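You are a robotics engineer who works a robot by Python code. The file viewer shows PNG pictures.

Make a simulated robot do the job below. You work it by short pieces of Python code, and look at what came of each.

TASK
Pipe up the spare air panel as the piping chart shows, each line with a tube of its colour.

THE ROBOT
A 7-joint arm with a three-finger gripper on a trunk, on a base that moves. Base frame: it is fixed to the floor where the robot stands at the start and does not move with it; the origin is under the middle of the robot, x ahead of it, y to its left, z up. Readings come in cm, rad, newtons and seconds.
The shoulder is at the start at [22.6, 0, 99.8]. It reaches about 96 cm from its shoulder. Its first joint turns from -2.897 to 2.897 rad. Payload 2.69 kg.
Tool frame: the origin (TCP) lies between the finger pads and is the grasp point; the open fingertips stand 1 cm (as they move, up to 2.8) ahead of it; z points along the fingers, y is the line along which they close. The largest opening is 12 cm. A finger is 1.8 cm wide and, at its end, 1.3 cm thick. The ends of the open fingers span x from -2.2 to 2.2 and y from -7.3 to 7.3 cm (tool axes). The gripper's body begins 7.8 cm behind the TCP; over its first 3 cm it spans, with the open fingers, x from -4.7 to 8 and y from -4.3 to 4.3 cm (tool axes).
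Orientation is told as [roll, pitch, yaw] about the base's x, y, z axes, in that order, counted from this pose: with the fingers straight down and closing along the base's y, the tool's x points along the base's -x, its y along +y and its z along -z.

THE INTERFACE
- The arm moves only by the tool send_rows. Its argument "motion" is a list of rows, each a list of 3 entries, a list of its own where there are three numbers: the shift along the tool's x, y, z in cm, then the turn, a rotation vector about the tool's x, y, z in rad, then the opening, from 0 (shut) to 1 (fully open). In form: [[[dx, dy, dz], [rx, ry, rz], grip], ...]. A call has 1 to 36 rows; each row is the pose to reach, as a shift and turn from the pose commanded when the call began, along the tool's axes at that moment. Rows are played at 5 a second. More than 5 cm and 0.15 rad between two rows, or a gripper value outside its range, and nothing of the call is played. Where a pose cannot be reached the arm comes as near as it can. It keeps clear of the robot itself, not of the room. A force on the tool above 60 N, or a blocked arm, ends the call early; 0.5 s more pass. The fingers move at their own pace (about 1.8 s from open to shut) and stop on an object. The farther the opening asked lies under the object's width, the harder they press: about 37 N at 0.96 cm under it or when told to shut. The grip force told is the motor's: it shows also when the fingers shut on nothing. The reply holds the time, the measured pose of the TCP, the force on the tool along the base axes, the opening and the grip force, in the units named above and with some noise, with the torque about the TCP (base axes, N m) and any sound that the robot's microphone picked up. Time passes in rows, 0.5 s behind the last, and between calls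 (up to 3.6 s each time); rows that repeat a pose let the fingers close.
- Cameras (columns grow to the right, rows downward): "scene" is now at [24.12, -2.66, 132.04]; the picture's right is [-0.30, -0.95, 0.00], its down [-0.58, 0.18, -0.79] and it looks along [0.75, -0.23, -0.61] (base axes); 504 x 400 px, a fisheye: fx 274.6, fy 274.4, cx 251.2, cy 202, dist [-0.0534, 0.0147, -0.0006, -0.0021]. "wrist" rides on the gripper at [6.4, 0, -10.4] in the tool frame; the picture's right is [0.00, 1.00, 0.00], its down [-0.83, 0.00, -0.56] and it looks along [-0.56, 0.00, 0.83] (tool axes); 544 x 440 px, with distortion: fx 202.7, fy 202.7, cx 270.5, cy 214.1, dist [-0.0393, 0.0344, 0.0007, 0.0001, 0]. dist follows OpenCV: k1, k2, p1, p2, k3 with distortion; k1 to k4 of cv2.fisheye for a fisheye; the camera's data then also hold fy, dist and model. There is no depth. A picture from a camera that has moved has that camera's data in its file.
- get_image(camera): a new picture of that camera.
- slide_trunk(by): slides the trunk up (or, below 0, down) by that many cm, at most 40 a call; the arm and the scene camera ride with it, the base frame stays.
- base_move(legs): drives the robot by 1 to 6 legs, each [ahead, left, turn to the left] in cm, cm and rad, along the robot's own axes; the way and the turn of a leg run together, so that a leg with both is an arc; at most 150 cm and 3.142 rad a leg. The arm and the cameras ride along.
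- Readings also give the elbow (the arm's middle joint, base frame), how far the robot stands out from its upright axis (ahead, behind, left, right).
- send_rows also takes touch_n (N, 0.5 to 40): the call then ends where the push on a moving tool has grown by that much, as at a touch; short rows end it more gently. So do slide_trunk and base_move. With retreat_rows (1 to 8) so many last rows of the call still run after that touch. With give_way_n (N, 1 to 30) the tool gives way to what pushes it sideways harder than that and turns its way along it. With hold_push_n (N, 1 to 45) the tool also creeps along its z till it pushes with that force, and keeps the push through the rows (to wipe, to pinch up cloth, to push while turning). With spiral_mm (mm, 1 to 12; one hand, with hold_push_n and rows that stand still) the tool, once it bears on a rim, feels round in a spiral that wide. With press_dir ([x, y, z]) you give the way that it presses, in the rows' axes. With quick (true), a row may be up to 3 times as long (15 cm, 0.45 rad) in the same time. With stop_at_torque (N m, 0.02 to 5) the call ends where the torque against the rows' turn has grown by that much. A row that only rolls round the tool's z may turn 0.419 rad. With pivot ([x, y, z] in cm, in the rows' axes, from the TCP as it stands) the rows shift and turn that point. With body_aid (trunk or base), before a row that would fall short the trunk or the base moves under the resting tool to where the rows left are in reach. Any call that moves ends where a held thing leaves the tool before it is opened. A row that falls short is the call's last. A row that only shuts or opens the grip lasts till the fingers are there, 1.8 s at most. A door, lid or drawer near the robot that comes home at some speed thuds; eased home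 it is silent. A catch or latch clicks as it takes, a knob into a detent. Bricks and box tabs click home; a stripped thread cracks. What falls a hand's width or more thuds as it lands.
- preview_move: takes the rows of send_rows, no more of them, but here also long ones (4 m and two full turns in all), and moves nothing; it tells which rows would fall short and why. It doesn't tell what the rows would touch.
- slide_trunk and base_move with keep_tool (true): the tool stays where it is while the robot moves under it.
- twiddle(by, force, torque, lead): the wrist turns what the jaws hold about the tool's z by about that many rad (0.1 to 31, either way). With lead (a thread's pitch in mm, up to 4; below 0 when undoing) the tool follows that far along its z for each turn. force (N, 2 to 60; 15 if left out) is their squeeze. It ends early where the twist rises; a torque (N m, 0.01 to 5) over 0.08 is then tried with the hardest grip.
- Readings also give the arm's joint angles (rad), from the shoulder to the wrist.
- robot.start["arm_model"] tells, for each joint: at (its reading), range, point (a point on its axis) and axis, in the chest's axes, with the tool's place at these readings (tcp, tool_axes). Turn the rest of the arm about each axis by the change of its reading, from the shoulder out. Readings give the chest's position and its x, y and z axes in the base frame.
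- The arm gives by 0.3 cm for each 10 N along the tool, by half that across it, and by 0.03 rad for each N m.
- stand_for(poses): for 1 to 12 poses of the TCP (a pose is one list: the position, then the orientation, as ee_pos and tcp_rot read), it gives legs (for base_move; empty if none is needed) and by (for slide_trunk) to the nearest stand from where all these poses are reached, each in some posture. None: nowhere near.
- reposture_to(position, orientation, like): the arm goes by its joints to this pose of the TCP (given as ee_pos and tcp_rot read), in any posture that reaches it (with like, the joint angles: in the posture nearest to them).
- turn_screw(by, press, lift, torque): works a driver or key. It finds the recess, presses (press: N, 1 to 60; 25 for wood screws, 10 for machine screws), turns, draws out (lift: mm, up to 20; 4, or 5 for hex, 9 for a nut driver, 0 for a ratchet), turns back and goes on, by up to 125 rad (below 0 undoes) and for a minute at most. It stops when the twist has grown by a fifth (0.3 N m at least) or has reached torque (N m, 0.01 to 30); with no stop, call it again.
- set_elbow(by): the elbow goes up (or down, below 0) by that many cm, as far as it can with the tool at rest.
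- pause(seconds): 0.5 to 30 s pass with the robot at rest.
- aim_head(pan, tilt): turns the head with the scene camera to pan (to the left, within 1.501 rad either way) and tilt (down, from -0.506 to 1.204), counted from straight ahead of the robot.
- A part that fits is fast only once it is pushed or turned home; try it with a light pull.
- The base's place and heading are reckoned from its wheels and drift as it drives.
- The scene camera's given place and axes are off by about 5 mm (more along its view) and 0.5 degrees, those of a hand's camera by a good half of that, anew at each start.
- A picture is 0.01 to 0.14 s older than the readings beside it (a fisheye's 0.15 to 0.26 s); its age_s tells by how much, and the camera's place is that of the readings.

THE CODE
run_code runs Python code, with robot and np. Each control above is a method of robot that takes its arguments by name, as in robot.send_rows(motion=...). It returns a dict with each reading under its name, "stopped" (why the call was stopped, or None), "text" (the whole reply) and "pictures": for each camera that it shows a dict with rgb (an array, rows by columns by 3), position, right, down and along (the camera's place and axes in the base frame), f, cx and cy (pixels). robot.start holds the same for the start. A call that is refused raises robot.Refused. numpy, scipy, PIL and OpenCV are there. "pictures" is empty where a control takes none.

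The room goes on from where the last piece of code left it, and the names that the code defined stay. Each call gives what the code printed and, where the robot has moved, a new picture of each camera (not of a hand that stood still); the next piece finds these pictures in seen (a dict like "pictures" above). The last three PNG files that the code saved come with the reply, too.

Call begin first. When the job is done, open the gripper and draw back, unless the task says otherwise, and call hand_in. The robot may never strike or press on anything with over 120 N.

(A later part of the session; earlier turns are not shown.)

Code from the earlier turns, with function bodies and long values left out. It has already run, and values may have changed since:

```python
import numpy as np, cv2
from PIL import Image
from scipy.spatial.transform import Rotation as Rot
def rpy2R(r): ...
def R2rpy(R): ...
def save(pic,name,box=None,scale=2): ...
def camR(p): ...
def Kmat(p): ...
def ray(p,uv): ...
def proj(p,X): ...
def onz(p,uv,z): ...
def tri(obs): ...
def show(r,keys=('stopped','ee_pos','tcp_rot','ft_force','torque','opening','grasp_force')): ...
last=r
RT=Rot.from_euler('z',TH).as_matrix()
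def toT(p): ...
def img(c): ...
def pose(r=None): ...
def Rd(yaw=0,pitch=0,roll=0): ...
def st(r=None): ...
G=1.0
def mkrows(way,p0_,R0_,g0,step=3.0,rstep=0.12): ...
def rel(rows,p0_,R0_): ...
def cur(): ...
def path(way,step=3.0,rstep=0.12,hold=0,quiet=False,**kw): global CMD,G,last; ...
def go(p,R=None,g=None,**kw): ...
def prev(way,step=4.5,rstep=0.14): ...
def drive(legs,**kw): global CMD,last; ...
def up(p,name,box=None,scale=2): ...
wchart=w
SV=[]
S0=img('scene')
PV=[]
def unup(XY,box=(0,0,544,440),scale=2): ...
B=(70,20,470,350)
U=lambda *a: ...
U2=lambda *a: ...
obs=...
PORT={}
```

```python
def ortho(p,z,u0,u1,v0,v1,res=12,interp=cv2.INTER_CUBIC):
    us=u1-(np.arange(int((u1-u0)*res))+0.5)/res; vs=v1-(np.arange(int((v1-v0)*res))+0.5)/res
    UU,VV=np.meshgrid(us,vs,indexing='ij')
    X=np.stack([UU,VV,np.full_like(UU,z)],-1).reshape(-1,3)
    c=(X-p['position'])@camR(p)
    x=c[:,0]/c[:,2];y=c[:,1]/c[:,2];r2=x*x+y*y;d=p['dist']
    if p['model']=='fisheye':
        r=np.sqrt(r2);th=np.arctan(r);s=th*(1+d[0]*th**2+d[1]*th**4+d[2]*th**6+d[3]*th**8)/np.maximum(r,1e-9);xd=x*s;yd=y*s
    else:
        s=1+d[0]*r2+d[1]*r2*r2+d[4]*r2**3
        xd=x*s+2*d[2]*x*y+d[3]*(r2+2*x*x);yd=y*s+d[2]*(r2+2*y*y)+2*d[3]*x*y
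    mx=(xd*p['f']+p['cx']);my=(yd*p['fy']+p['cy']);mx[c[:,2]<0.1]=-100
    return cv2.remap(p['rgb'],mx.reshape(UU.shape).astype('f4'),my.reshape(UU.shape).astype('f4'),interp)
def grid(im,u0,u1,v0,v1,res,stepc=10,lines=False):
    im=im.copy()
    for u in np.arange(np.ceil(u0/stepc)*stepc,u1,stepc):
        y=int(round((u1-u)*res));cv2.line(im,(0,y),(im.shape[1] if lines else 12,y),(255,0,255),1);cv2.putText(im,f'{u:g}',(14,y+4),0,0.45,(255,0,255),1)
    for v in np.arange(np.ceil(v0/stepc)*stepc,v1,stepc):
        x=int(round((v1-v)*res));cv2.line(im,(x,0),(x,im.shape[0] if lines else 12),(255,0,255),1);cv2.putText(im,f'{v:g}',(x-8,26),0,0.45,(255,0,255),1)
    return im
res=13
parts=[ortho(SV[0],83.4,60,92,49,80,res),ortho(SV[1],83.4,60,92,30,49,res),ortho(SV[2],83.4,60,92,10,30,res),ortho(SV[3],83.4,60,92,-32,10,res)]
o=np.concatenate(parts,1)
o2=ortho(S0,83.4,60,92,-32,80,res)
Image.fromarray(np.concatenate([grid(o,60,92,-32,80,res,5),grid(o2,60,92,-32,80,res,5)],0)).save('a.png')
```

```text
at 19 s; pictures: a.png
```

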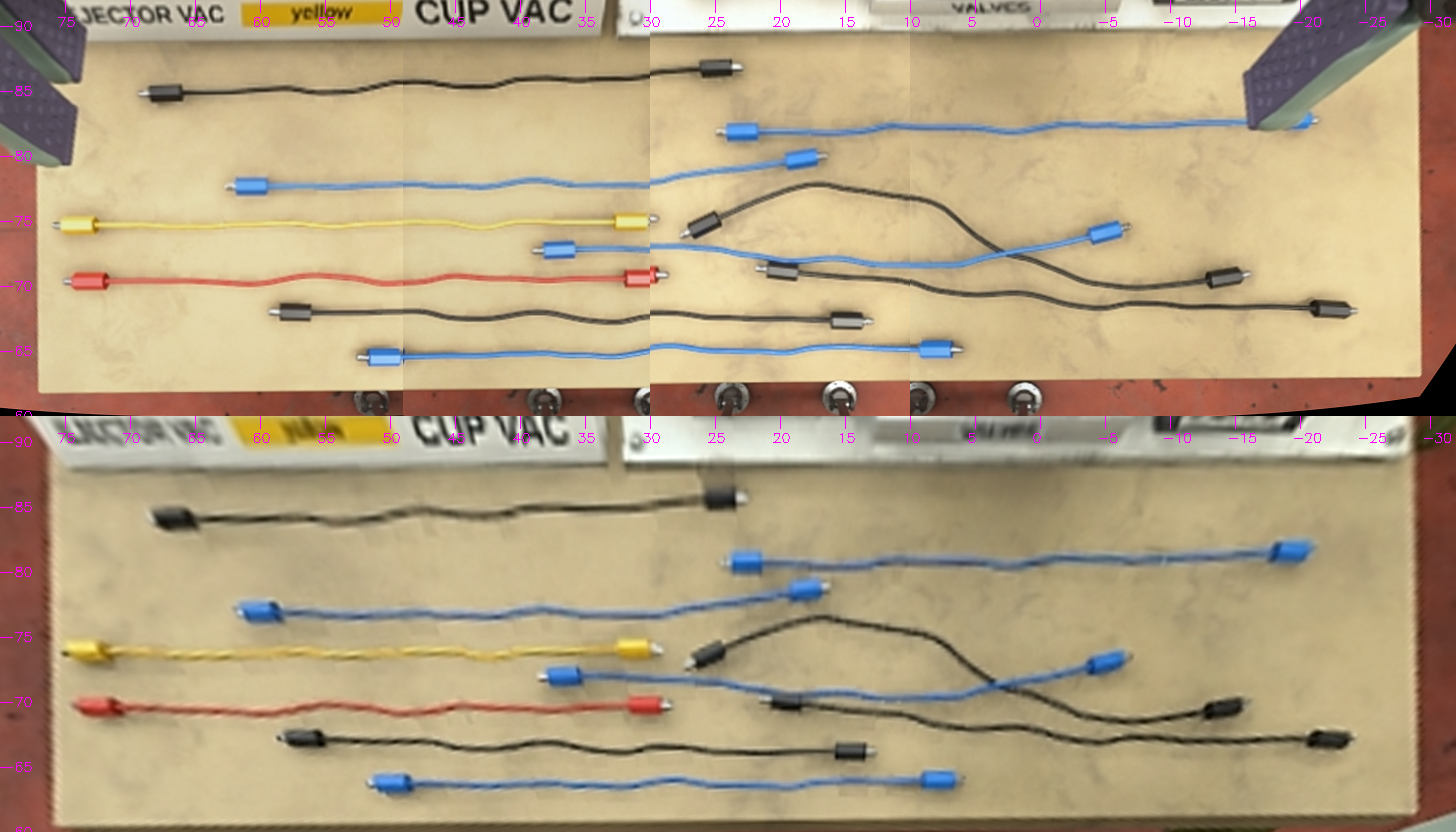

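```python
import time
go((72,8,100),Rd(0,0))
go((72,8,100),Rd(0,0),0.1,hold=10)
w=img('wrist'); s=img('scene')
save(w,'a.png',(170,90,370,350),4); 
uv=proj(s,pose()[0]).astype(int); print(uv, proj(w,pose()[0]))
save(s,'b.png',(max(uv[0]-90,0),max(uv[1]-190,0),min(uv[0]+130,504),min(uv[1]+40,400)),4)
print(last['text'])
```

```text
t 21.6 stop None P [ 72.091   8.044 100.06 ] rpy [-0.004 -0.001 -0.003] F [-0.407  0.484 -0.1  ] open 12.02 gf 0.0 q [1.541, 1.937, -1.045, 2.124, -0.974, 1.784, -2.391]
   > joints allow a turn about the tool's z of: [0.0, -0.698]
t 23.8 stop None P [ 71.963   8.068 100.21 ] rpy [0.005 0.007 0.006] F [-0.295  0.744  0.5  ] open 1.25 gf 0.1 q [1.538, 1.932, -1.047, 2.119, -0.969, 1.791, -2.4]
   > mean force: [-0.01, 0.06, 0.03]
   > joints allow a turn about the tool's z of: [0.0, -0.698]
[321 245] [271.308 206.294]
time: 23.8
ee_pos: [69.86, -19.06, 100.21]
tcp_rot: [0.005, 0.007, -0.372]
ft_force: [0.0, 0.8, 0.5]
mean force: [-0.01, 0.06, 0.03]
torque: [-0.01, 0.02, 0.02]
opening: 1.25
grasp_force: 0.1
joint angles: [1.538, 1.932, -1.047, 2.119, -0.969, 1.791, -2.4]
elbow: [36.67, -29.04, 114.12]
joints allow a turn about the tool's z of: [0.0, -0.698]
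trunk travel left (down, up): [-57.5, 3.8]
robot x, y, heading: [23.96, 11.48, -0.375]
stands out: [59.4, 30.6, 30.6, 40.6]
chest position: [35.55, 6.9, 99.67]
chest axes: [[0.9294, -0.3692, 0.0], [0.3692, 0.9294, 0.0], [0.0, 0.0, 1.0]]
head pan, tilt: [0.0, 0.66]
at 24 s; pictures: scene, wrist, a.png, b.png
```

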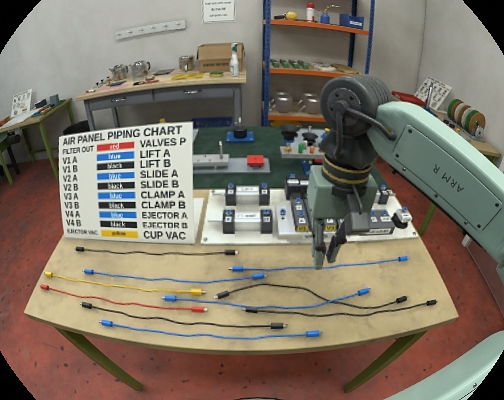

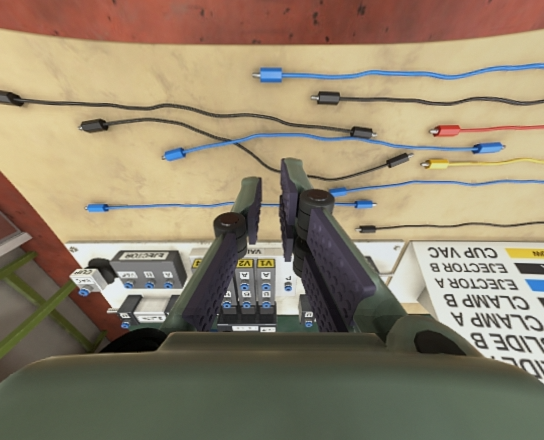

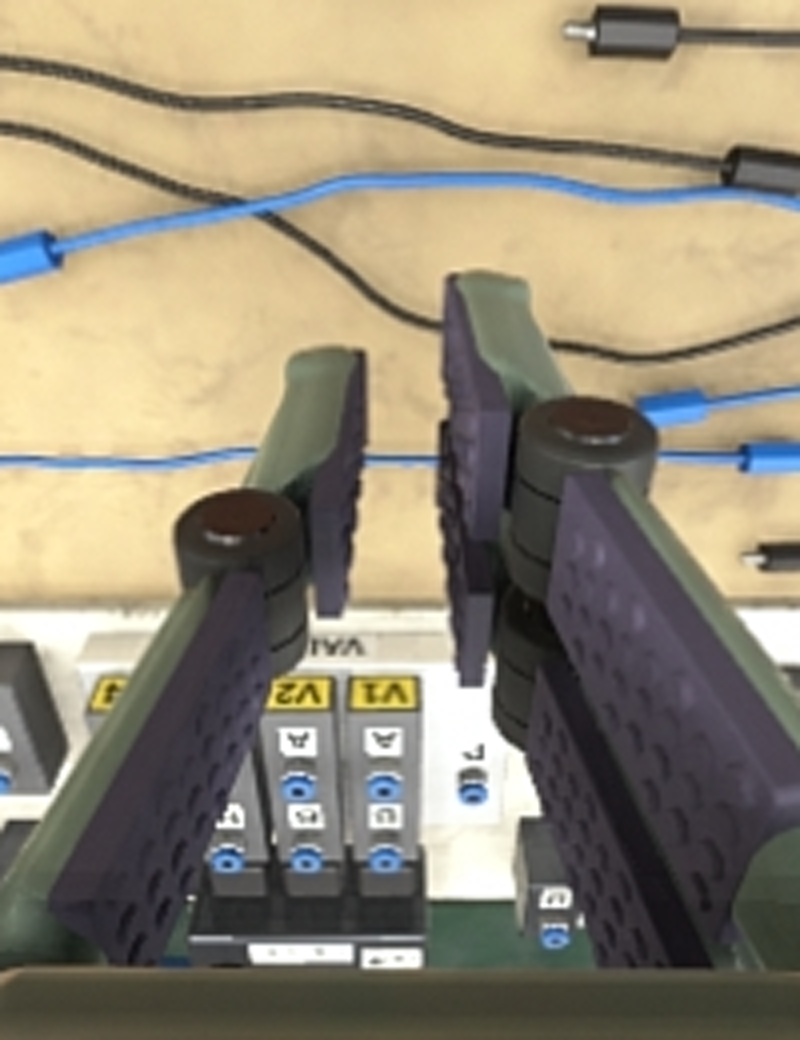

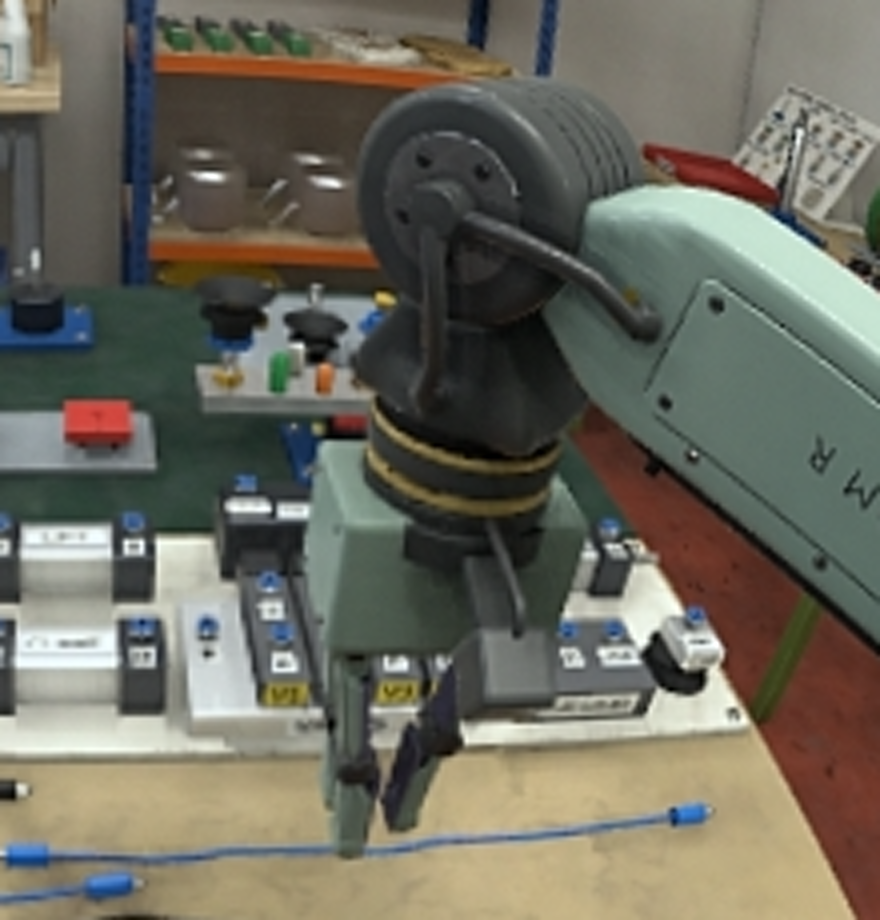

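```python
A=[]
for i in range(8):
    r=robot.pause(seconds=0.5); w=robot.get_image(camera='wrist')['pictures']['wrist']
    A.append(np.r_[r['ee_pos'],r['tcp_rot'],w['position'],w['along'],r['joint angles']])
A=np.array(A); np.set_printoptions(precision=4); print(A); print(A.std(0)); np.set_printoptions(precision=3)
last=r
go(pose()[0],Rd(0,0),0.5,hold=8)
w=img('wrist'); p,R=pose()
print('cam in tool',R.T@(w['position']-p),R.T@camR(w))
CAMP=np.array([6.4,0,-10.4]); a_=np.arctan2(0.5557,0.8314)
CAMR=np.array([[0,1,0],[-np.cos(a_),0,-np.sin(a_)],[-np.sin(a_),0,np.cos(a_)]]).T
def toolcam(w):
    q=dict(w);q['position']=CAMP;q['right'],q['down'],q['along']=CAMR.T;return q
def planeview(p,O,ex,ey,x0,x1,y0,y1,res):
    xs=x0+(np.arange(int((x1-x0)*res))+.5)/res; ys=y0+(np.arange(int((y1-y0)*res))+.5)/res
    XX,YY=np.meshgrid(xs,ys); X=np.array(O)+XX[...,None]*np.array(ex)+YY[...,None]*np.array(ey)
    uv=proj(p,X.reshape(-1,3)).reshape(*XX.shape,2).astype('f4')
    return cv2.remap(p['rgb'],uv[...,0],uv[...,1],cv2.INTER_CUBIC)
o=last['opening']/2
ims=[planeview(toolcam(w),(0,sg*o,0),(1,0,0),(0,0,1),-4,4,-4,4,60) for sg in(1,-1)]
for im in ims:
    for k in range(-3,4):
        cv2.line(im,(240+60*k,0),(240+60*k,480),(255,255,0),1);cv2.line(im,(0,240+60*k),(480,240+60*k),(255,255,0),1)
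Image.fromarray(np.concatenate(ims,1)).save('a.png'); save(w,'b.png',(150,120,400,350),4)
```

```text
[[ 69.86   -19.06   100.21     0.005    0.007   -0.372   63.9    -16.86   110.75     0.5139  -0.1942  -0.8356   1.538    1.932   -1.047    2.119
   -0.969    1.791   -2.4   ]
 [ 69.86   -19.06   100.21     0.005    0.007   -0.372   63.9    -16.86   110.75     0.5139  -0.1942  -0.8356   1.538    1.932   -1.047    2.119
   -0.969    1.791   -2.4   ]
 [ 69.86   -19.06   100.21     0.005    0.007   -0.372   63.9    -16.86   110.75     0.5139  -0.1942  -0.8356   1.538    1.932   -1.047    2.119
   -0.969    1.791   -2.4   ]
 [ 69.86   -19.06   100.21     0.005    0.007   -0.372   63.9    -16.86   110.75     0.5139  -0.1942  -0.8356   1.538    1.932   -1.047    2.119
   -0.969    1.791   -2.4   ]
 [ 69.86   -19.06   100.21     0.005    0.007   -0.372   63.89   -16.86   110.75     0.5139  -0.1942  -0.8356   1.538    1.932   -1.047    2.119
   -0.969    1.791   -2.4   ]
 [ 69.86   -19.06   100.21     0.005    0.007   -0.372   63.9    -16.86   110.75     0.5139  -0.1942  -0.8356   1.538    1.932   -1.047    2.119
   -0.969    1.791   -2.4   ]
 [ 69.86   -19.06   100.21     0.005    0.007   -0.372   63.9    -16.86   110.75     0.5139  -0.1942  -0.8356   1.538    1.932   -1.047    2.119
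   -0.969    1.791   -2.4   ]
 [ 69.86   -19.06   100.21     0.005    0.007   -0.372   63.9    -16.86   110.75     0.5139  -0.1942  -0.8356   1.538    1.932   -1.047    2.119
   -0.969    1.791   -2.4   ]]
[0.     0.     0.     0.     0.     0.     0.0033 0.     0.     0.     0.     0.     0.     0.     0.     0.     0.     0.     0.    ]
t 29.7 stop None P [ 71.957   8.055 100.21 ] rpy [-0.001 -0.002  0.   ] F [-0.465 -0.185  0.3  ] open 6.01 gf 0.1 q [1.541, 1.932, -1.042, 2.126, -0.974, 1.785, -2.393]
   > mean force: [0.38, 0.03, 0.25]
   > joints allow a turn about the tool's z of: [0.0, -0.698]
cam in tool [  6.384  -0.165 -10.383] [[ 0.006 -0.831 -0.556]
 [ 1.     0.004  0.004]
 [-0.001 -0.556  0.831]]
at 30 s; pictures: scene, wrist, a.png, b.png
```

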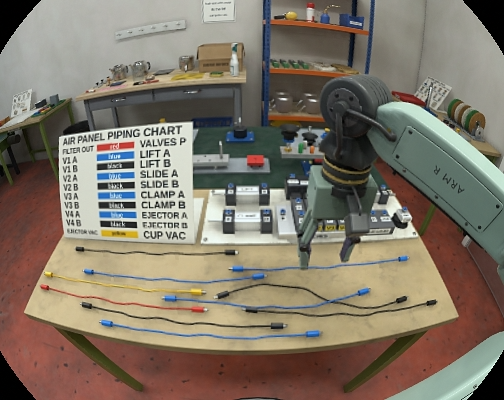

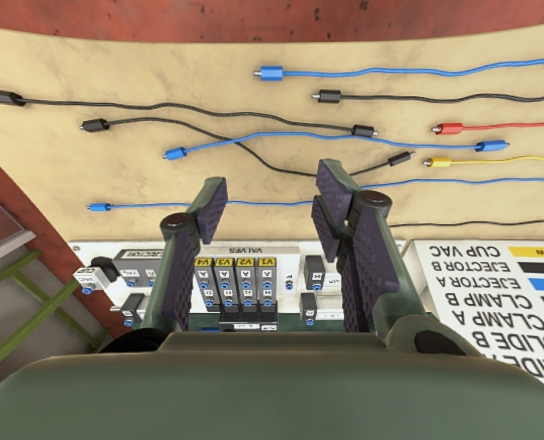

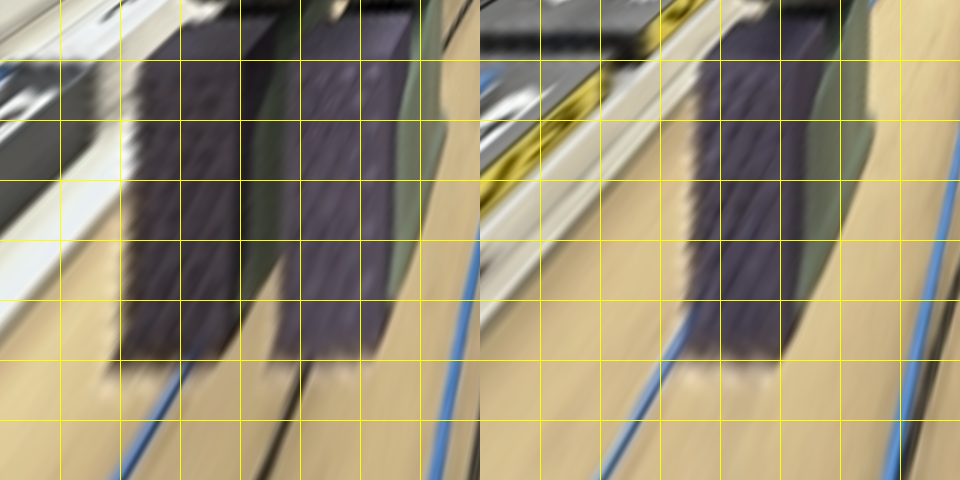

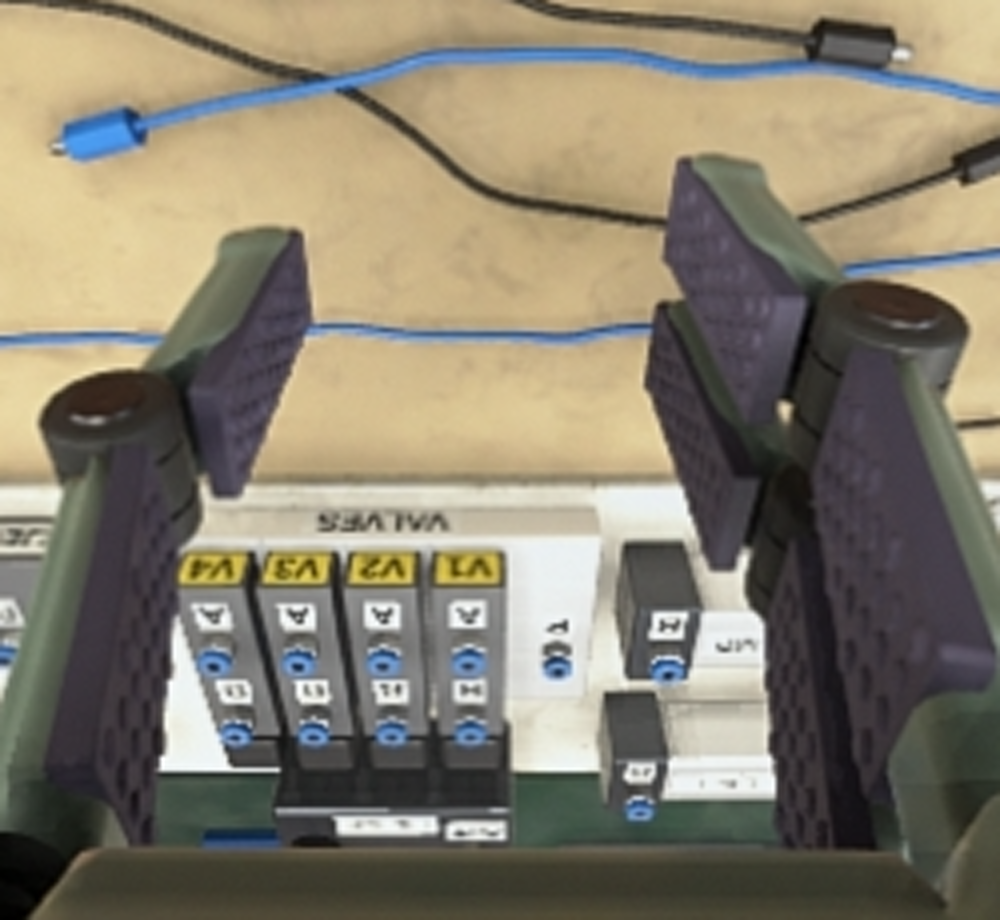

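```python
AM=robot.start['arm_model']
q_at=np.array(AM['at']);PT=np.array(AM['point']);AX=np.array(AM['axis']);AX/=np.linalg.norm(AX,axis=1)[:,None];RNG=np.array(AM['range'])
TCP0=np.array(AM['tcp']);TA=np.array(AM['tool_axes']).T
def rotm(a,t):
    K=np.array([[0,-a[2],a[1]],[a[2],0,-a[0]],[-a[1],a[0],0]]);return np.eye(3)+np.sin(t)*K+(1-np.cos(t))*K@K
def chest(r=None):
    r=r or last
    return RT.T@np.array(r['chest position']),RT.T@np.array(r['chest axes']).T
def fk(q,ch=None,full=False):
    c,C=ch or chest()
    R=C.copy();t=c.copy();pts=[];axs=[]
    for i in range(7):
        pts.append(R@PT[i]+t);axs.append(R@AX[i])
        Ri=rotm(AX[i],q[i]-q_at[i]); t=t+R@(PT[i]-Ri@PT[i]); R=R@Ri
    if full: return R@TCP0+t,R@TA,np.array(pts),np.array(axs)
    return R@TCP0+t,R@TA
p,R=fk(last['joint angles']);print(p,pose()[0],R2rpy(R),R2rpy(pose()[1]))
def ik(p,R,q0,ch=None,marg=0.05,it=80):
    ch=ch or chest(); q=np.array(q0,float)
    for i in range(it):
        pp,RR,pts,axs=fk(q,ch,True)
        e=np.r_[(p-pp)/25,Rot.from_matrix(R@RR.T).as_rotvec()]
        if np.linalg.norm(e)<1e-3: return q,True
        J=np.r_[np.cross(axs,pp-pts).T/25,axs.T]
        n=np.linalg.norm(e); e=e*min(1,0.5/n)
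        W=np.ones(7)
        for k in range(3):
            dq=W*((J*W).T@np.linalg.solve((J*W)@(J*W).T+1e-3*np.eye(6),e))
            bad=((q+dq<RNG[:,0]+marg)&(dq<0))|((q+dq>RNG[:,1]-marg)&(dq>0))
            if not (bad&(W>0)).any(): break
            W[bad]=0
        q=np.clip(q+dq,RNG[:,0]+marg,RNG[:,1]-marg)
    return q,False
def iks(p,R,ch=None,n=40,seed=0):
    rs=np.random.RandomState(seed);out=[]
    for i in range(n):
        q,ok=ik(np.array(p,float),R,rs.uniform(RNG[:,0],RNG[:,1]),ch)
        if ok: out.append(q)
    return out
def margin(q): return np.minimum(q-RNG[:,0],RNG[:,1]-q)
for yaw in (0,np.pi/2,-np.pi/2,np.pi):
    sol=iks((78,15,85.2),Rd(yaw)); sol.sort(key=lambda q:-margin(q).min())
    print('yaw',yaw,len(sol))
    for q in sol[:4]: print('  ',q,margin(q).min().round(2),'elbow',fk(q,None,True)[2][3])
print(chest())
```

```text
[ 71.964   8.176 100.182] [ 71.957   8.055 100.21 ] [ 0.001 -0.002  0.002] [-0.001 -0.002  0.   ]
yaw 0 12
   [-1.01   1.765  1.403  2.204  1.315  1.589  1.929] 0.36 elbow [ 62.17   47.497 107.2  ]
   [ 1.254  1.786 -1.413  2.204  1.837 -1.568  0.966] 0.36 elbow [ 54.738 -12.685 107.902]
   [-1.     1.709  1.375  2.204  1.343  1.645  1.916] 0.36 elbow [ 62.64   47.577 105.296]
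   [-0.998  1.699  1.371  2.204  1.348  1.654  1.914] 0.35 elbow [ 62.716  47.578 104.982]
yaw 1.5707963267948966 13
   [ 1.265  1.862 -1.449  2.203 -1.265  1.495  2.515] 0.3 elbow [ 54.18  -12.182 110.418]
   [-1.036  1.976  1.503  2.204  1.202  1.387  0.424] 0.19 elbow [ 60.346  46.124 114.069]
   [ 1.188  1.504 -1.27   2.203  1.697 -1.853 -0.548] 0.15 elbow [ 57.072 -12.591  98.289]
   [ 1.28   2.031 -1.53   2.203 -1.169  1.335  2.456] 0.13 elbow [ 53.111 -10.292 115.794]
yaw -1.5707963267948966 9
   [-1.004  1.732  1.387  2.203 -1.809 -1.622  0.35 ] 0.36 elbow [ 62.459  47.553 106.072]
   [-1.03   1.913  1.473  2.203 -1.904 -1.446  0.402] 0.25 elbow [ 60.908  46.704 112.061]
   [-1.034  1.951  1.491  2.203  1.215  1.41  -2.726] 0.21 elbow [ 60.558  46.366 113.306]
   [-0.99   1.662  1.352  2.203  1.367  1.691 -2.807] 0.2 elbow [ 63.021  47.546 103.712]
yaw 3.141592653589793 16
   [-0.999  1.708  1.375  2.203 -1.797 -1.645  1.915] 0.36 elbow [ 62.659  47.568 105.264]
   [ 1.235  1.684 -1.363  2.203 -1.356  1.669  0.991] 0.34 elbow [ 55.522 -13.024 104.453]
   [ 1.214  1.595 -1.318  2.203 -1.4    1.759  1.009] 0.25 elbow [ 56.266 -12.977 101.409]
   [-0.971  1.586  1.314  2.203 -1.737 -1.768  1.891] 0.24 elbow [ 63.629  47.304 101.117]
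(array([30.494, 19.533, 99.67 ]), array([[ 1.,  0.,  0.],
       [-0.,  1.,  0.],
       [ 0.,  0.,  1.]]))
at 30 s; pictures: none, as the robot has not moved
```

```python
CV=[]
def snap():
    w=img('wrist'); p,R=pose(); w['tp']=p; w['tR']=R; w['open']=last['opening']; return w
def canreach(way):
    p,R=cur(); rows=mkrows(way,p,R,G,4.5,0.14)
    if len(rows)>36: rows=[rows[int(i)] for i in np.linspace(0,len(rows)-1,36)]
    t=robot.preview_move(motion=rel(rows,p,R))['text']
    return t.startswith('every row is in reach'),t
go((80,8,102),Rd(0,0),1.0,quiet=True)
views=[((92,12,99),Rd(0,0.0)),((98,18,98),Rd(0,0.1)),((98,4,98),Rd(0.2,0.0)),((97,-10,98),Rd(0.6,0.0)),((98,-17,98),Rd(1.0,0.0)),((100,-12,98),Rd(1.57,0.1)),((100,2,98),Rd(1.57,0.1)),((100,15,98),Rd(1.57,0.1)),((97,8,98),Rd(1.57,-0.3)),((97,-10,98),Rd(1.57,-0.3))]
for p,R in views:
    ok,t=canreach([(p,R)])
    if not ok: print(p,t); continue
    go(p,R,hold=2); CV.append(snap())
def tile(ims,n=3):
    ims=list(ims)
    while len(ims)%n: ims.append(np.zeros_like(ims[0]))
    return np.concatenate([np.concatenate(ims[i:i+n],1) for i in range(0,len(ims),n)],0)
Image.fromarray(tile([w['rgb'][:350][::-1,::-1] for w in CV])).save('a.png')
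```

```text
t 32.3 stop None P [92.1   12.008 99.19 ] rpy [ 0.001 -0.005 -0.002] F [ 0.019  0.223 -0.4  ] open 11.91 gf 0.0 q [0.981, 1.977, -1.382, 1.529, -1.166, 1.754, -2.517]
   > mean force: [-0.03, -0.41, -0.64]
   > joints allow a turn about the tool's z of: [5.585, -0.524]
t 33.4 stop None P [98.009 18.045 98.   ] rpy [-0.002  0.101 -0.   ] F [-0.038 -0.446  0.7  ] open 11.91 gf 0.1 q [0.651, 1.951, -1.511, 1.175, -1.182, 1.854, -2.559]
   > mean force: [0.82, -0.23, 0.19]
   > joints allow a turn about the tool's z of: [5.585, -0.349]
t 34.9 stop None P [97.911  3.933 97.94 ] rpy [0.    0.001 0.201] F [-0.037  0.093 -0.1  ] open 11.91 gf 0.0 q [0.909, 1.927, -1.464, 1.208, -1.269, 1.789, -2.993]
   > mean force: [0.06, -0.78, 0.12]
   > joints allow a turn about the tool's z of: [6.109, 0.0]
(97, -10, 98) would fall short: row 1, 2, 3, 4 (row 1: joint 6, 7 at its end (1 is at the shoulder); short by 2.4 cm and 0.07 rad; another posture of the arm reaches the last pose; with body_aid the robot looks for a place from which the rows are in reach)
(98, -17, 98) would fall short: row 1, 2, 3, 4, 5, 6 (row 1: joint 6, 7 at its end (1 is at the shoulder); short by 2.6 cm and 0.105 rad; another posture of the arm reaches the last pose; with body_aid the robot looks for a place from which the rows are in reach)
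(100, -12, 98) would fall short: row 1, 2, 3, 4, 5, 6, 7, 8, 9, 10 (row 1: joint 7 at its end (1 is at the shoulder); short by 1.2 cm and 0.105 rad; another posture of the arm reaches the last pose; with body_aid the robot looks for a place from which the rows are in reach)
(100, 2, 98) would fall short: row 1, 2, 3, 4, 5, 6, 7, 8, 9, 10 (row 1: joint 6, 7 at its end (1 is at the shoulder); short by 0.2 cm and 0.087 rad; another posture of the arm reaches the last pose; with body_aid the robot looks for a place from which the rows are in reach)
(100, 15, 98) would fall short: row 1, 2, 3, 4, 5, 6, 7, 8, 9, 10 (row 1: joint 6, 7 at its end (1 is at the shoulder); short by 0.6 cm and 0.07 rad; another posture of the arm reaches the last pose; with body_aid the robot looks for a place from which the rows are in reach)
(97, 8, 98) would fall short: row 1, 2, 3, 4, 5, 6, 7, 8, 9, 10 (row 1: joint 6, 7 at its end (1 is at the shoulder); short by 0.1 cm and 0.07 rad; another posture of the arm reaches the last pose; with body_aid the robot looks for a place from which the rows are in reach)
(97, -10, 98) would fall short: row 1, 2, 3, 4, 5, 6, 7, 8, 9, 10 (row 1: joint 7 at its end (1 is at the shoulder); short by 1.0 cm and 0.105 rad; another posture of the arm reaches the last pose; with body_aid the robot looks for a place from which the rows are in reach)
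at 35 s; pictures: scene, wrist, a.png
```

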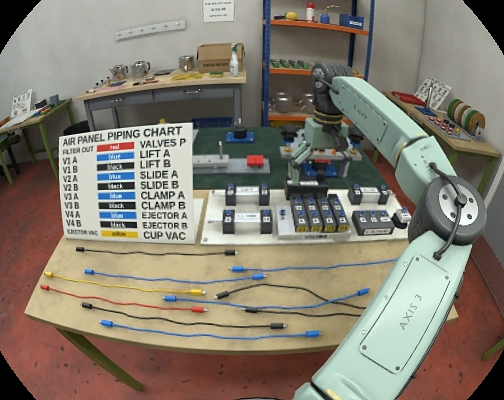

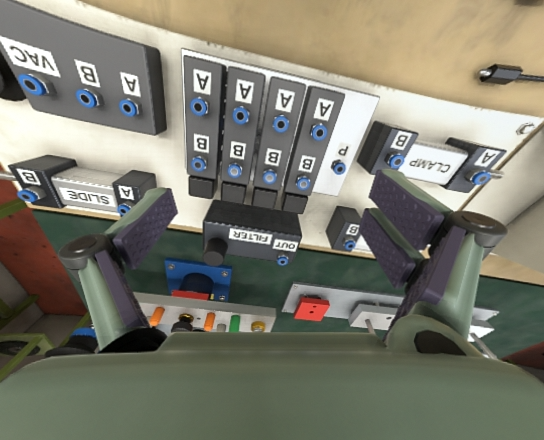

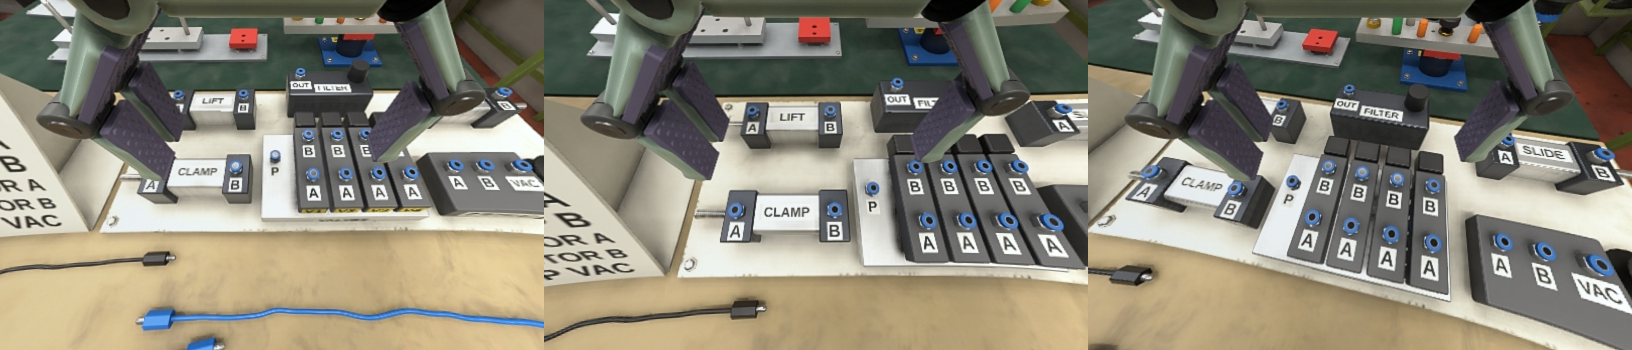

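```python
views=[((97,-8,99),Rd(-0.6,0.0)),((98,-16,99),Rd(-1.0,0.0)),((101,-16,99),Rd(-1.57,-0.1)),((101,-3,99),Rd(-1.57,-0.1)),((101,12,99),Rd(-1.57,0.0)),((100,20,99),Rd(-1.57,0.1)),((99,14,99),Rd(-2.4,0.0)),((99,10,99),Rd(-3.14,0.0)),((99,-8,99),Rd(-3.14,0.0))]
for p,R in views:
    ok,t=canreach([(p,R)])
    if not ok: print(p,t); continue
    go(p,R,hold=2); CV.append(snap())
Image.fromarray(tile([w['rgb'][:350][::-1,::-1] for w in CV[3:]])).save('a.png')
```

```text
t 36.9 stop None P [97.052 -8.265 98.88 ] rpy [ 0.001  0.002 -0.603] F [ 1.149 -0.727  0.1  ] open 11.91 gf 0.0 q [0.979, 1.948, -1.536, 0.981, -1.269, 1.806, -2.496]
   > mean force: [-0.03, -0.22, -0.01]
   > joints allow a turn about the tool's z of: [5.585, -0.524]
t 38.3 stop None P [ 97.782 -15.712  99.26 ] rpy [ 0.001 -0.002 -0.997] F [-0.262 -0.965  0.   ] open 11.91 gf 0.1 q [0.855, 1.93, -1.621, 0.574, -1.33, 1.843, -2.4]
   > mean force: [-0.24, -0.48, -0.39]
   > joints allow a turn about the tool's z of: [5.411, -0.524]
t 40.0 stop None P [101.079 -15.887  98.78 ] rpy [ 0.006 -0.1   -1.571] F [-0.113 -0.798 -0.9  ] open 11.91 gf 0.1 q [0.637, 1.908, -1.724, 0.26, -1.428, 1.815, -1.963]
   > mean force: [0.09, -0.08, 0.05]
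   > joints allow a turn about the tool's z of: [0.175, 0.0]
t 41.6 stop None P [101.07   -3.237  98.99 ] rpy [-0.003 -0.1   -1.571] F [-0.76   0.559 -0.6  ] open 11.91 gf 0.0 q [0.808, 1.976, -1.618, 0.913, -1.319, 1.792, -1.459]
   > mean force: [0.13, 0.52, -0.33]
   > joints allow a turn about the tool's z of: [4.538, -1.396]
t 43.4 stop None P [100.967  11.925  99.05 ] rpy [-0.002 -0.002 -1.574] F [ 0.816 -0.429 -0.2  ] open 11.91 gf 0.1 q [0.716, 1.995, -1.571, 1.101, -1.187, 1.759, -1.147]
   > mean force: [0.11, 0.25, 0.0]
   > joints allow a turn about the tool's z of: [4.189, -1.745]
t 44.5 stop None P [99.849 20.078 99.04 ] rpy [-0.001  0.095 -1.568] F [0.595 0.128 0.9  ] open 11.91 gf 0.0 q [0.672, 1.981, -1.517, 1.192, -1.121, 1.714, -0.995]
   > mean force: [0.0, 0.65, -0.25]
   > joints allow a turn about the tool's z of: [4.014, -2.094]
t 46.5 stop None P [99.093 14.043 98.89 ] rpy [-0.006  0.005 -2.397] F [ 0.   0.  -0.1] open 11.91 gf 0.1 q [0.754, 2.03, -1.581, 1.22, -1.127, 1.712, -0.248]
   > mean force: [0.16, -0.54, -0.69]
   > joints allow a turn about the tool's z of: [3.316, -2.793]
t 48.5 stop None P [99.072 10.032 98.87 ] rpy [-0.002  0.003 -3.141] F [-0.037  0.093 -0.6  ] open 11.91 gf 0.0 q [0.808, 2.035, -1.597, 1.199, -1.129, 1.71, 0.415]
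   > mean force: [0.05, -0.4, 0.12]
   > joints allow a turn about the tool's z of: [2.618, -3.491]
t 50.7 stop None P [98.964 -7.904 99.2  ] rpy [ 0.002 -0.005 -3.139] F [ 0.074 -0.186  0.2  ] open 11.91 gf 0.0 q [0.888, 1.977, -1.642, 0.852, -1.218, 1.791, -0.017]
   > mean force: [-0.01, -0.23, -0.03]
   > joints allow a turn about the tool's z of: [2.967, -2.967]
at 51 s; pictures: scene, wrist, a.png
```

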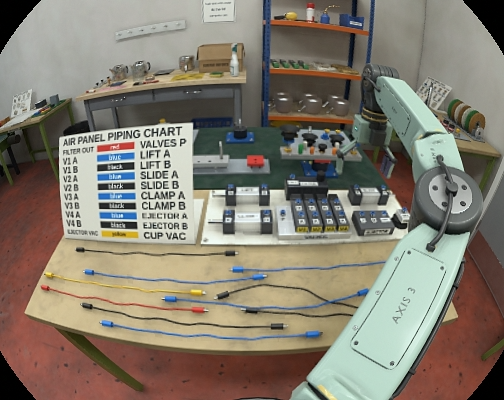

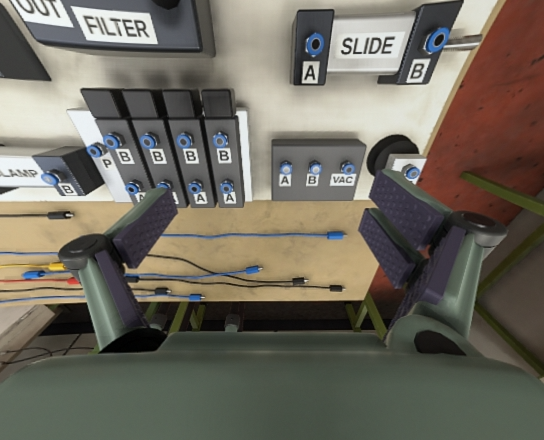

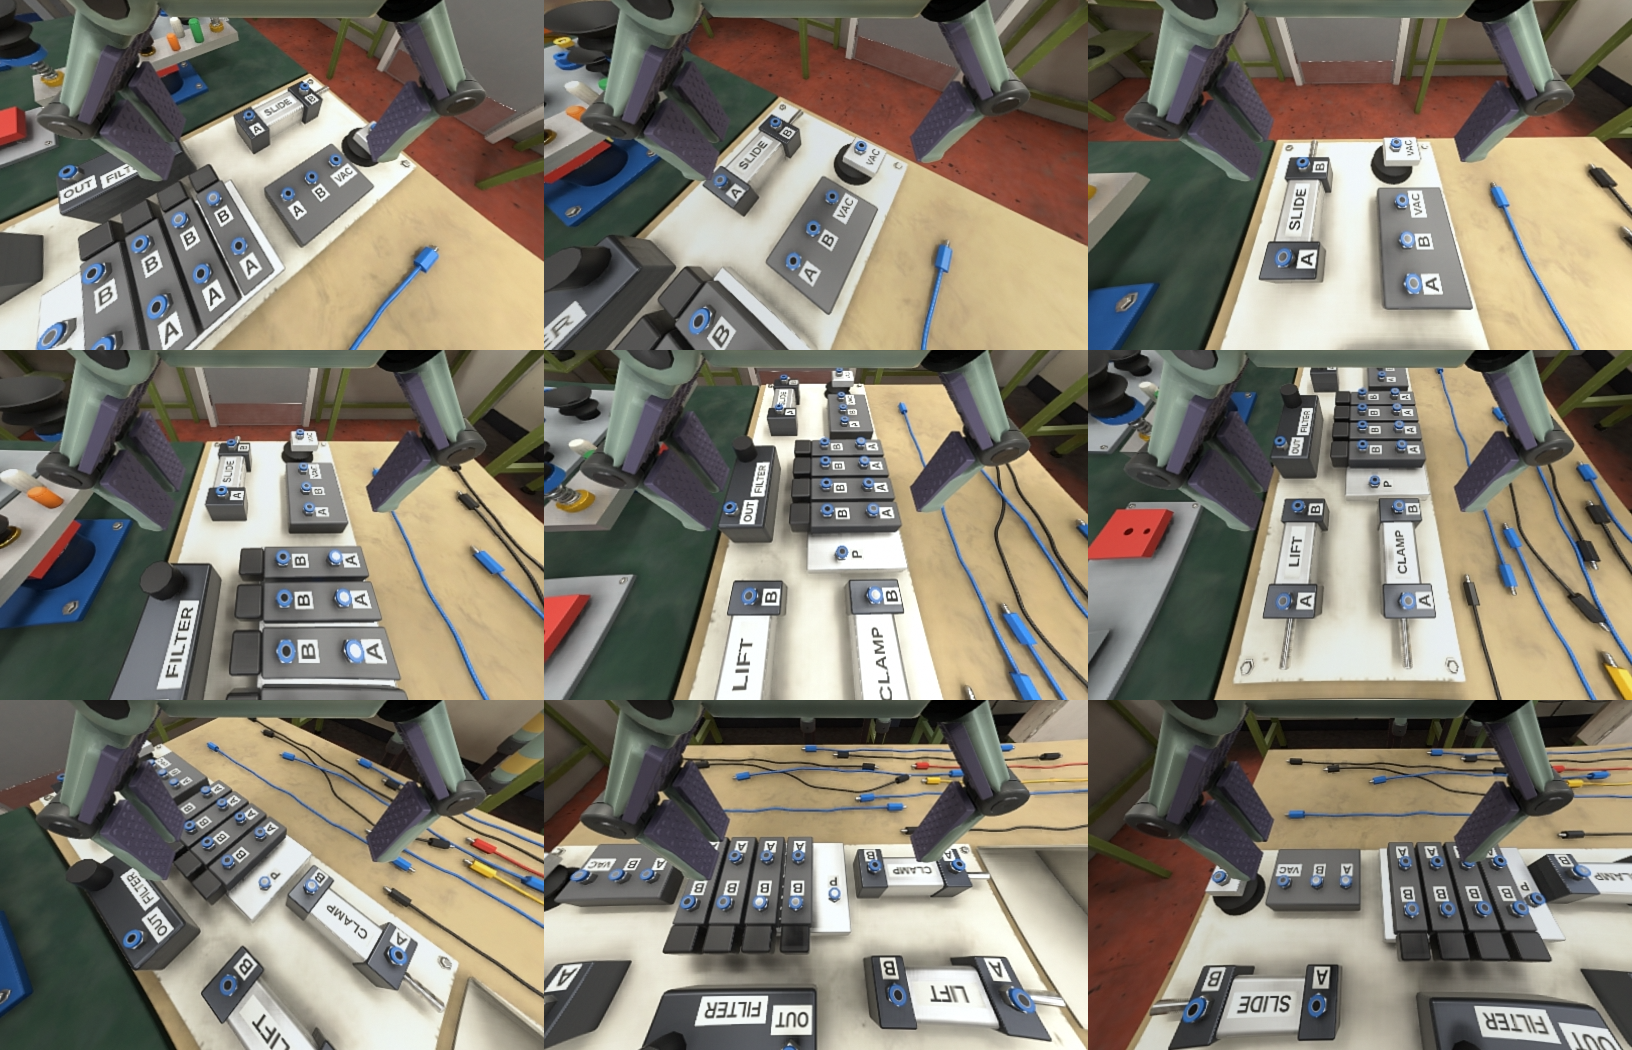

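```python
PORT['LFA']=np.array([107.1,25.6,88.7]);PORT['CUP']=np.array([96.8,-24.6,89.0])
for k in ('SLA','SLB','CLA','CLB','LFB'): PORT[k][2]=88.7
PORT['SLB'][:2]=(107.9,-21.3)
print(tri([(CV[4],(543-(862-544),349-147)),(CV[5],(543-(1394-1088),349-146)),(CV[6],(543-299,349-(433-350))),(CV[11],(543-(1220-1088),349-(877-700)))]))
def patch(w,X,h=1.5,res=30): return planeview(w,X,(0,-1,0),(-1,0,0),-h,h,-h,h,res)
names=list(PORT)
def visible(w,X):
    c=(X-w['position'])@camR(w)
    if c[2]<3 or abs(c[0]/c[2])>1.4 or abs(c[1]/c[2])>1.1: return False
    uv=proj(w,X); return 15<uv[0]<529 and 15<uv[1]<320
rows=[]
for k in ['V1A','V2B','P','EJB','CLB','OUT','SLA','CUP']:
    rows+= [patch(w,PORT[k],1.5,40) if visible(w,PORT[k]) else np.zeros((120,120,3),'u1') for w in CV]
Image.fromarray(tile(rows,12)).save('a.png')
```

```text
(array([ 96.677, -24.206,  87.975]), [np.float64(0.1483647319575172), np.float64(0.3666627634448989), np.float64(0.09717544670745357), np.float64(0.16082469077140357)])
at 51 s; pictures: a.png
```

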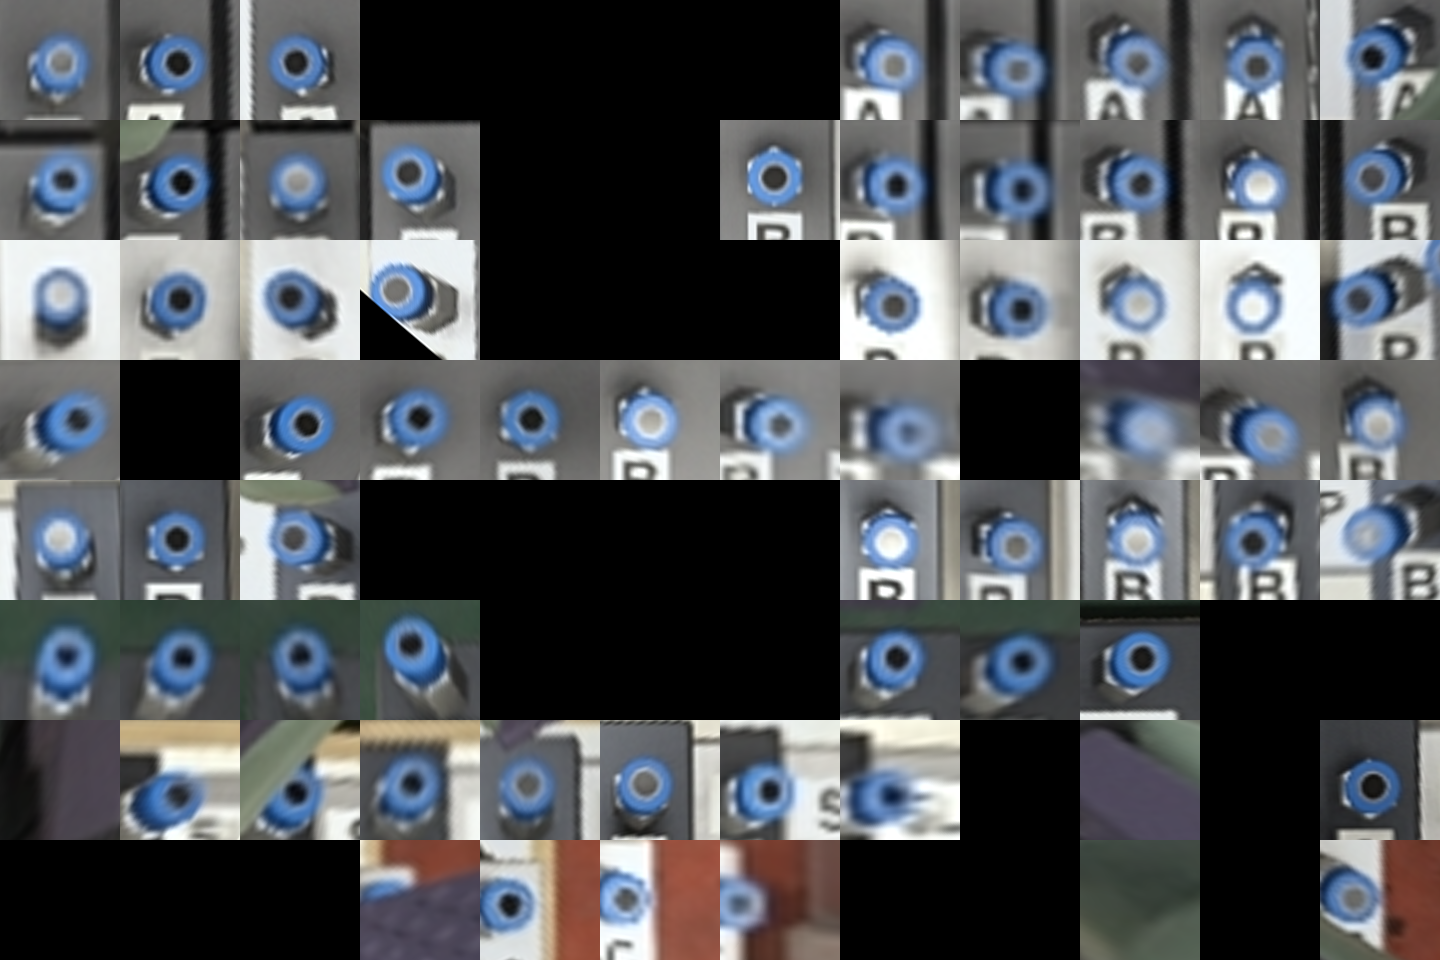

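```python
from scipy.optimize import least_squares
from scipy.signal import fftconvolve
PORT['CUP']=np.array([96.68,-24.2,88.0])
def blueness(im):
    f=im.astype('f4'); return (f[...,2]-f[...,0])/(f[...,2]+40)
def findport(w,X,h=1.3,res=40,search=0.55):
    im=patch(w,X,h,res); b=np.clip(blueness(im),0,0.5)
    n=int(0.65*res); yy,xx=np.mgrid[-n:n+1,-n:n+1]/res; r=np.hypot(xx,yy)
    ring=((r>0.34)&(r<0.58))*1.;cen=(r<0.32)*1.
    T=ring/ring.sum()-cen/cen.sum()
    c=fftconvolve(b,T,mode='same'); N=b.shape[0]
    g=(np.arange(N)+.5)/res-h; m=(np.abs(g)[:,None]<search)&(np.abs(g)[None]<search)
    c2=np.where(m,c,-9); i,j=np.unravel_index(c2.argmax(),c.shape)
    di=0.5*(c[i-1,j]-c[i+1,j])/(c[i-1,j]-2*c[i,j]+c[i+1,j]);dj=0.5*(c[i,j-1]-c[i,j+1])/(c[i,j-1]-2*c[i,j]+c[i,j+1])
    di=np.clip(di,-1,1);dj=np.clip(dj,-1,1)
    y=(i+di+.5)/res-h;x=(j+dj+.5)/res-h
    # ring completeness
    th=np.linspace(0,2*np.pi,16,endpoint=False)
    vals=b[np.clip((i+0.46*res*np.sin(th)).round().astype(int),0,N-1),np.clip((j+0.46*res*np.cos(th)).round().astype(int),0,N-1)]
    return np.array(X)+np.array([-y,-x,0]),c[i,j],vals.min()
OB=[]
for i,w in enumerate(CV):
    for k in names:
        if not visible(w,PORT[k]): continue
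        d=PORT[k]-w['position']; 
        if -d[2]/np.linalg.norm(d)<0.6: continue
        X,s,m=findport(w,PORT[k])
        if s>0.17 and m>0.15: OB.append((i,k,proj(w,X)))
print(len(OB),{k:sum(o[1]==k for o in OB) for k in names})
def camfrom(w,he):
    q=dict(w); Rc=w['tR']@Rot.from_rotvec(he[3:6]).as_matrix()@CAMR
    q['position']=w['tp']+w['tR']@(CAMP+he[:3]); q['right'],q['down'],q['along']=Rc.T
    if len(he)>6: q['f']=202.7*(1+he[6]);q['fy']=202.7*(1+he[6])
    return q
def resid(x,nh):
    he=x[:nh];P=x[nh:].reshape(-1,3);cams=[camfrom(w,he) for w in CV]
    out=[proj(cams[i],P[names.index(k)])-uv for i,k,uv in OB]
    return np.r_[np.concatenate(out),(P-np.array([PORT[k] for k in names])).ravel()*0.05]
for nh in (7,6):
    sol=least_squares(resid,np.r_[np.zeros(nh),np.array([PORT[k] for k in names]).ravel()],args=(nh,),loss='soft_l1',f_scale=0.5)
    e=sol.fun[:2*len(OB)].reshape(-1,2); print('he',np.round(sol.x[:nh],4),'rms',np.sqrt((e**2).mean()))
    cov=np.linalg.inv(sol.jac.T@sol.jac)*(e**2).mean(); print('sd',np.round(np.sqrt(np.diag(cov))[:nh],4))
for i in range(len(CV)):
    m=[o[0]==i for o in OB]; print(i,sum(m),e[m].mean(0),e[m].std(0))
P=sol.x[6:].reshape(-1,3)
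for k,p in zip(names,P): print(k,p)
```

```text
112 {'OUT': 3, 'P': 8, 'V1A': 7, 'V1B': 8, 'V2A': 6, 'V2B': 7, 'V3A': 7, 'V3B': 6, 'V4A': 6, 'V4B': 7, 'EJA': 7, 'EJB': 7, 'EJV': 6, 'SLA': 3, 'SLB': 2, 'CLA': 5, 'CLB': 8, 'LFA': 2, 'LFB': 5, 'CUP': 2}
he [ 0.35  -0.195 -0.599 -0.006 -0.011 -0.018  0.017] rms 0.4912555213123449
sd [0.09  0.025 0.154 0.001 0.003 0.001 0.004]
he [ 0.036 -0.174 -0.379 -0.005 -0.004 -0.018] rms 0.5086971468152613
sd [0.06  0.027 0.171 0.001 0.003 0.001]
0 9 [0.399 0.107] [0.297 0.074]
1 12 [-0.171 -0.027] [0.114 0.217]
2 14 [-0.475  0.214] [0.448 0.118]
3 12 [ 0.269 -0.435] [0.268 0.255]
4 6 [0.26  1.067] [0.3   0.866]
5 5 [-0.179  0.909] [0.174 0.335]
6 6 [ 0.206 -0.803] [0.07  0.154]
7 6 [-0.187 -0.249] [0.068 0.248]
8 4 [-0.939  0.408] [0.271 0.251]
9 8 [-0.362 -0.504] [0.241 0.183]
10 15 [0.352 0.025] [0.37  0.213]
11 15 [0.216 0.228] [0.525 0.325]
OUT [110.472   8.252  90.566]
P [98.187 11.894 87.176]
V1A [94.669  7.743 89.49 ]
V1B [99.874  7.842 89.489]
V2A [94.743  4.101 89.412]
V2B [99.949  4.224 89.474]
V3A [94.827  0.508 89.403]
V3B [100.027   0.642  89.448]
V4A [94.91  -3.108 89.388]
V4B [100.095  -2.903  89.48 ]
EJA [96.606 -9.787 87.991]
EJB [ 96.685 -13.202  87.976]
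EJV [ 96.785 -17.019  87.936]
SLA [107.762 -11.284  89.009]
SLB [107.982 -20.873  89.142]
CLA [95.351 25.844 89.228]
CLB [95.583 16.348 89.195]
LFA [106.85   26.143  89.146]
LFB [107.051  16.59   89.282]
CUP [ 96.9   -23.995  88.893]
at 51 s; pictures: none, as the robot has not moved
```

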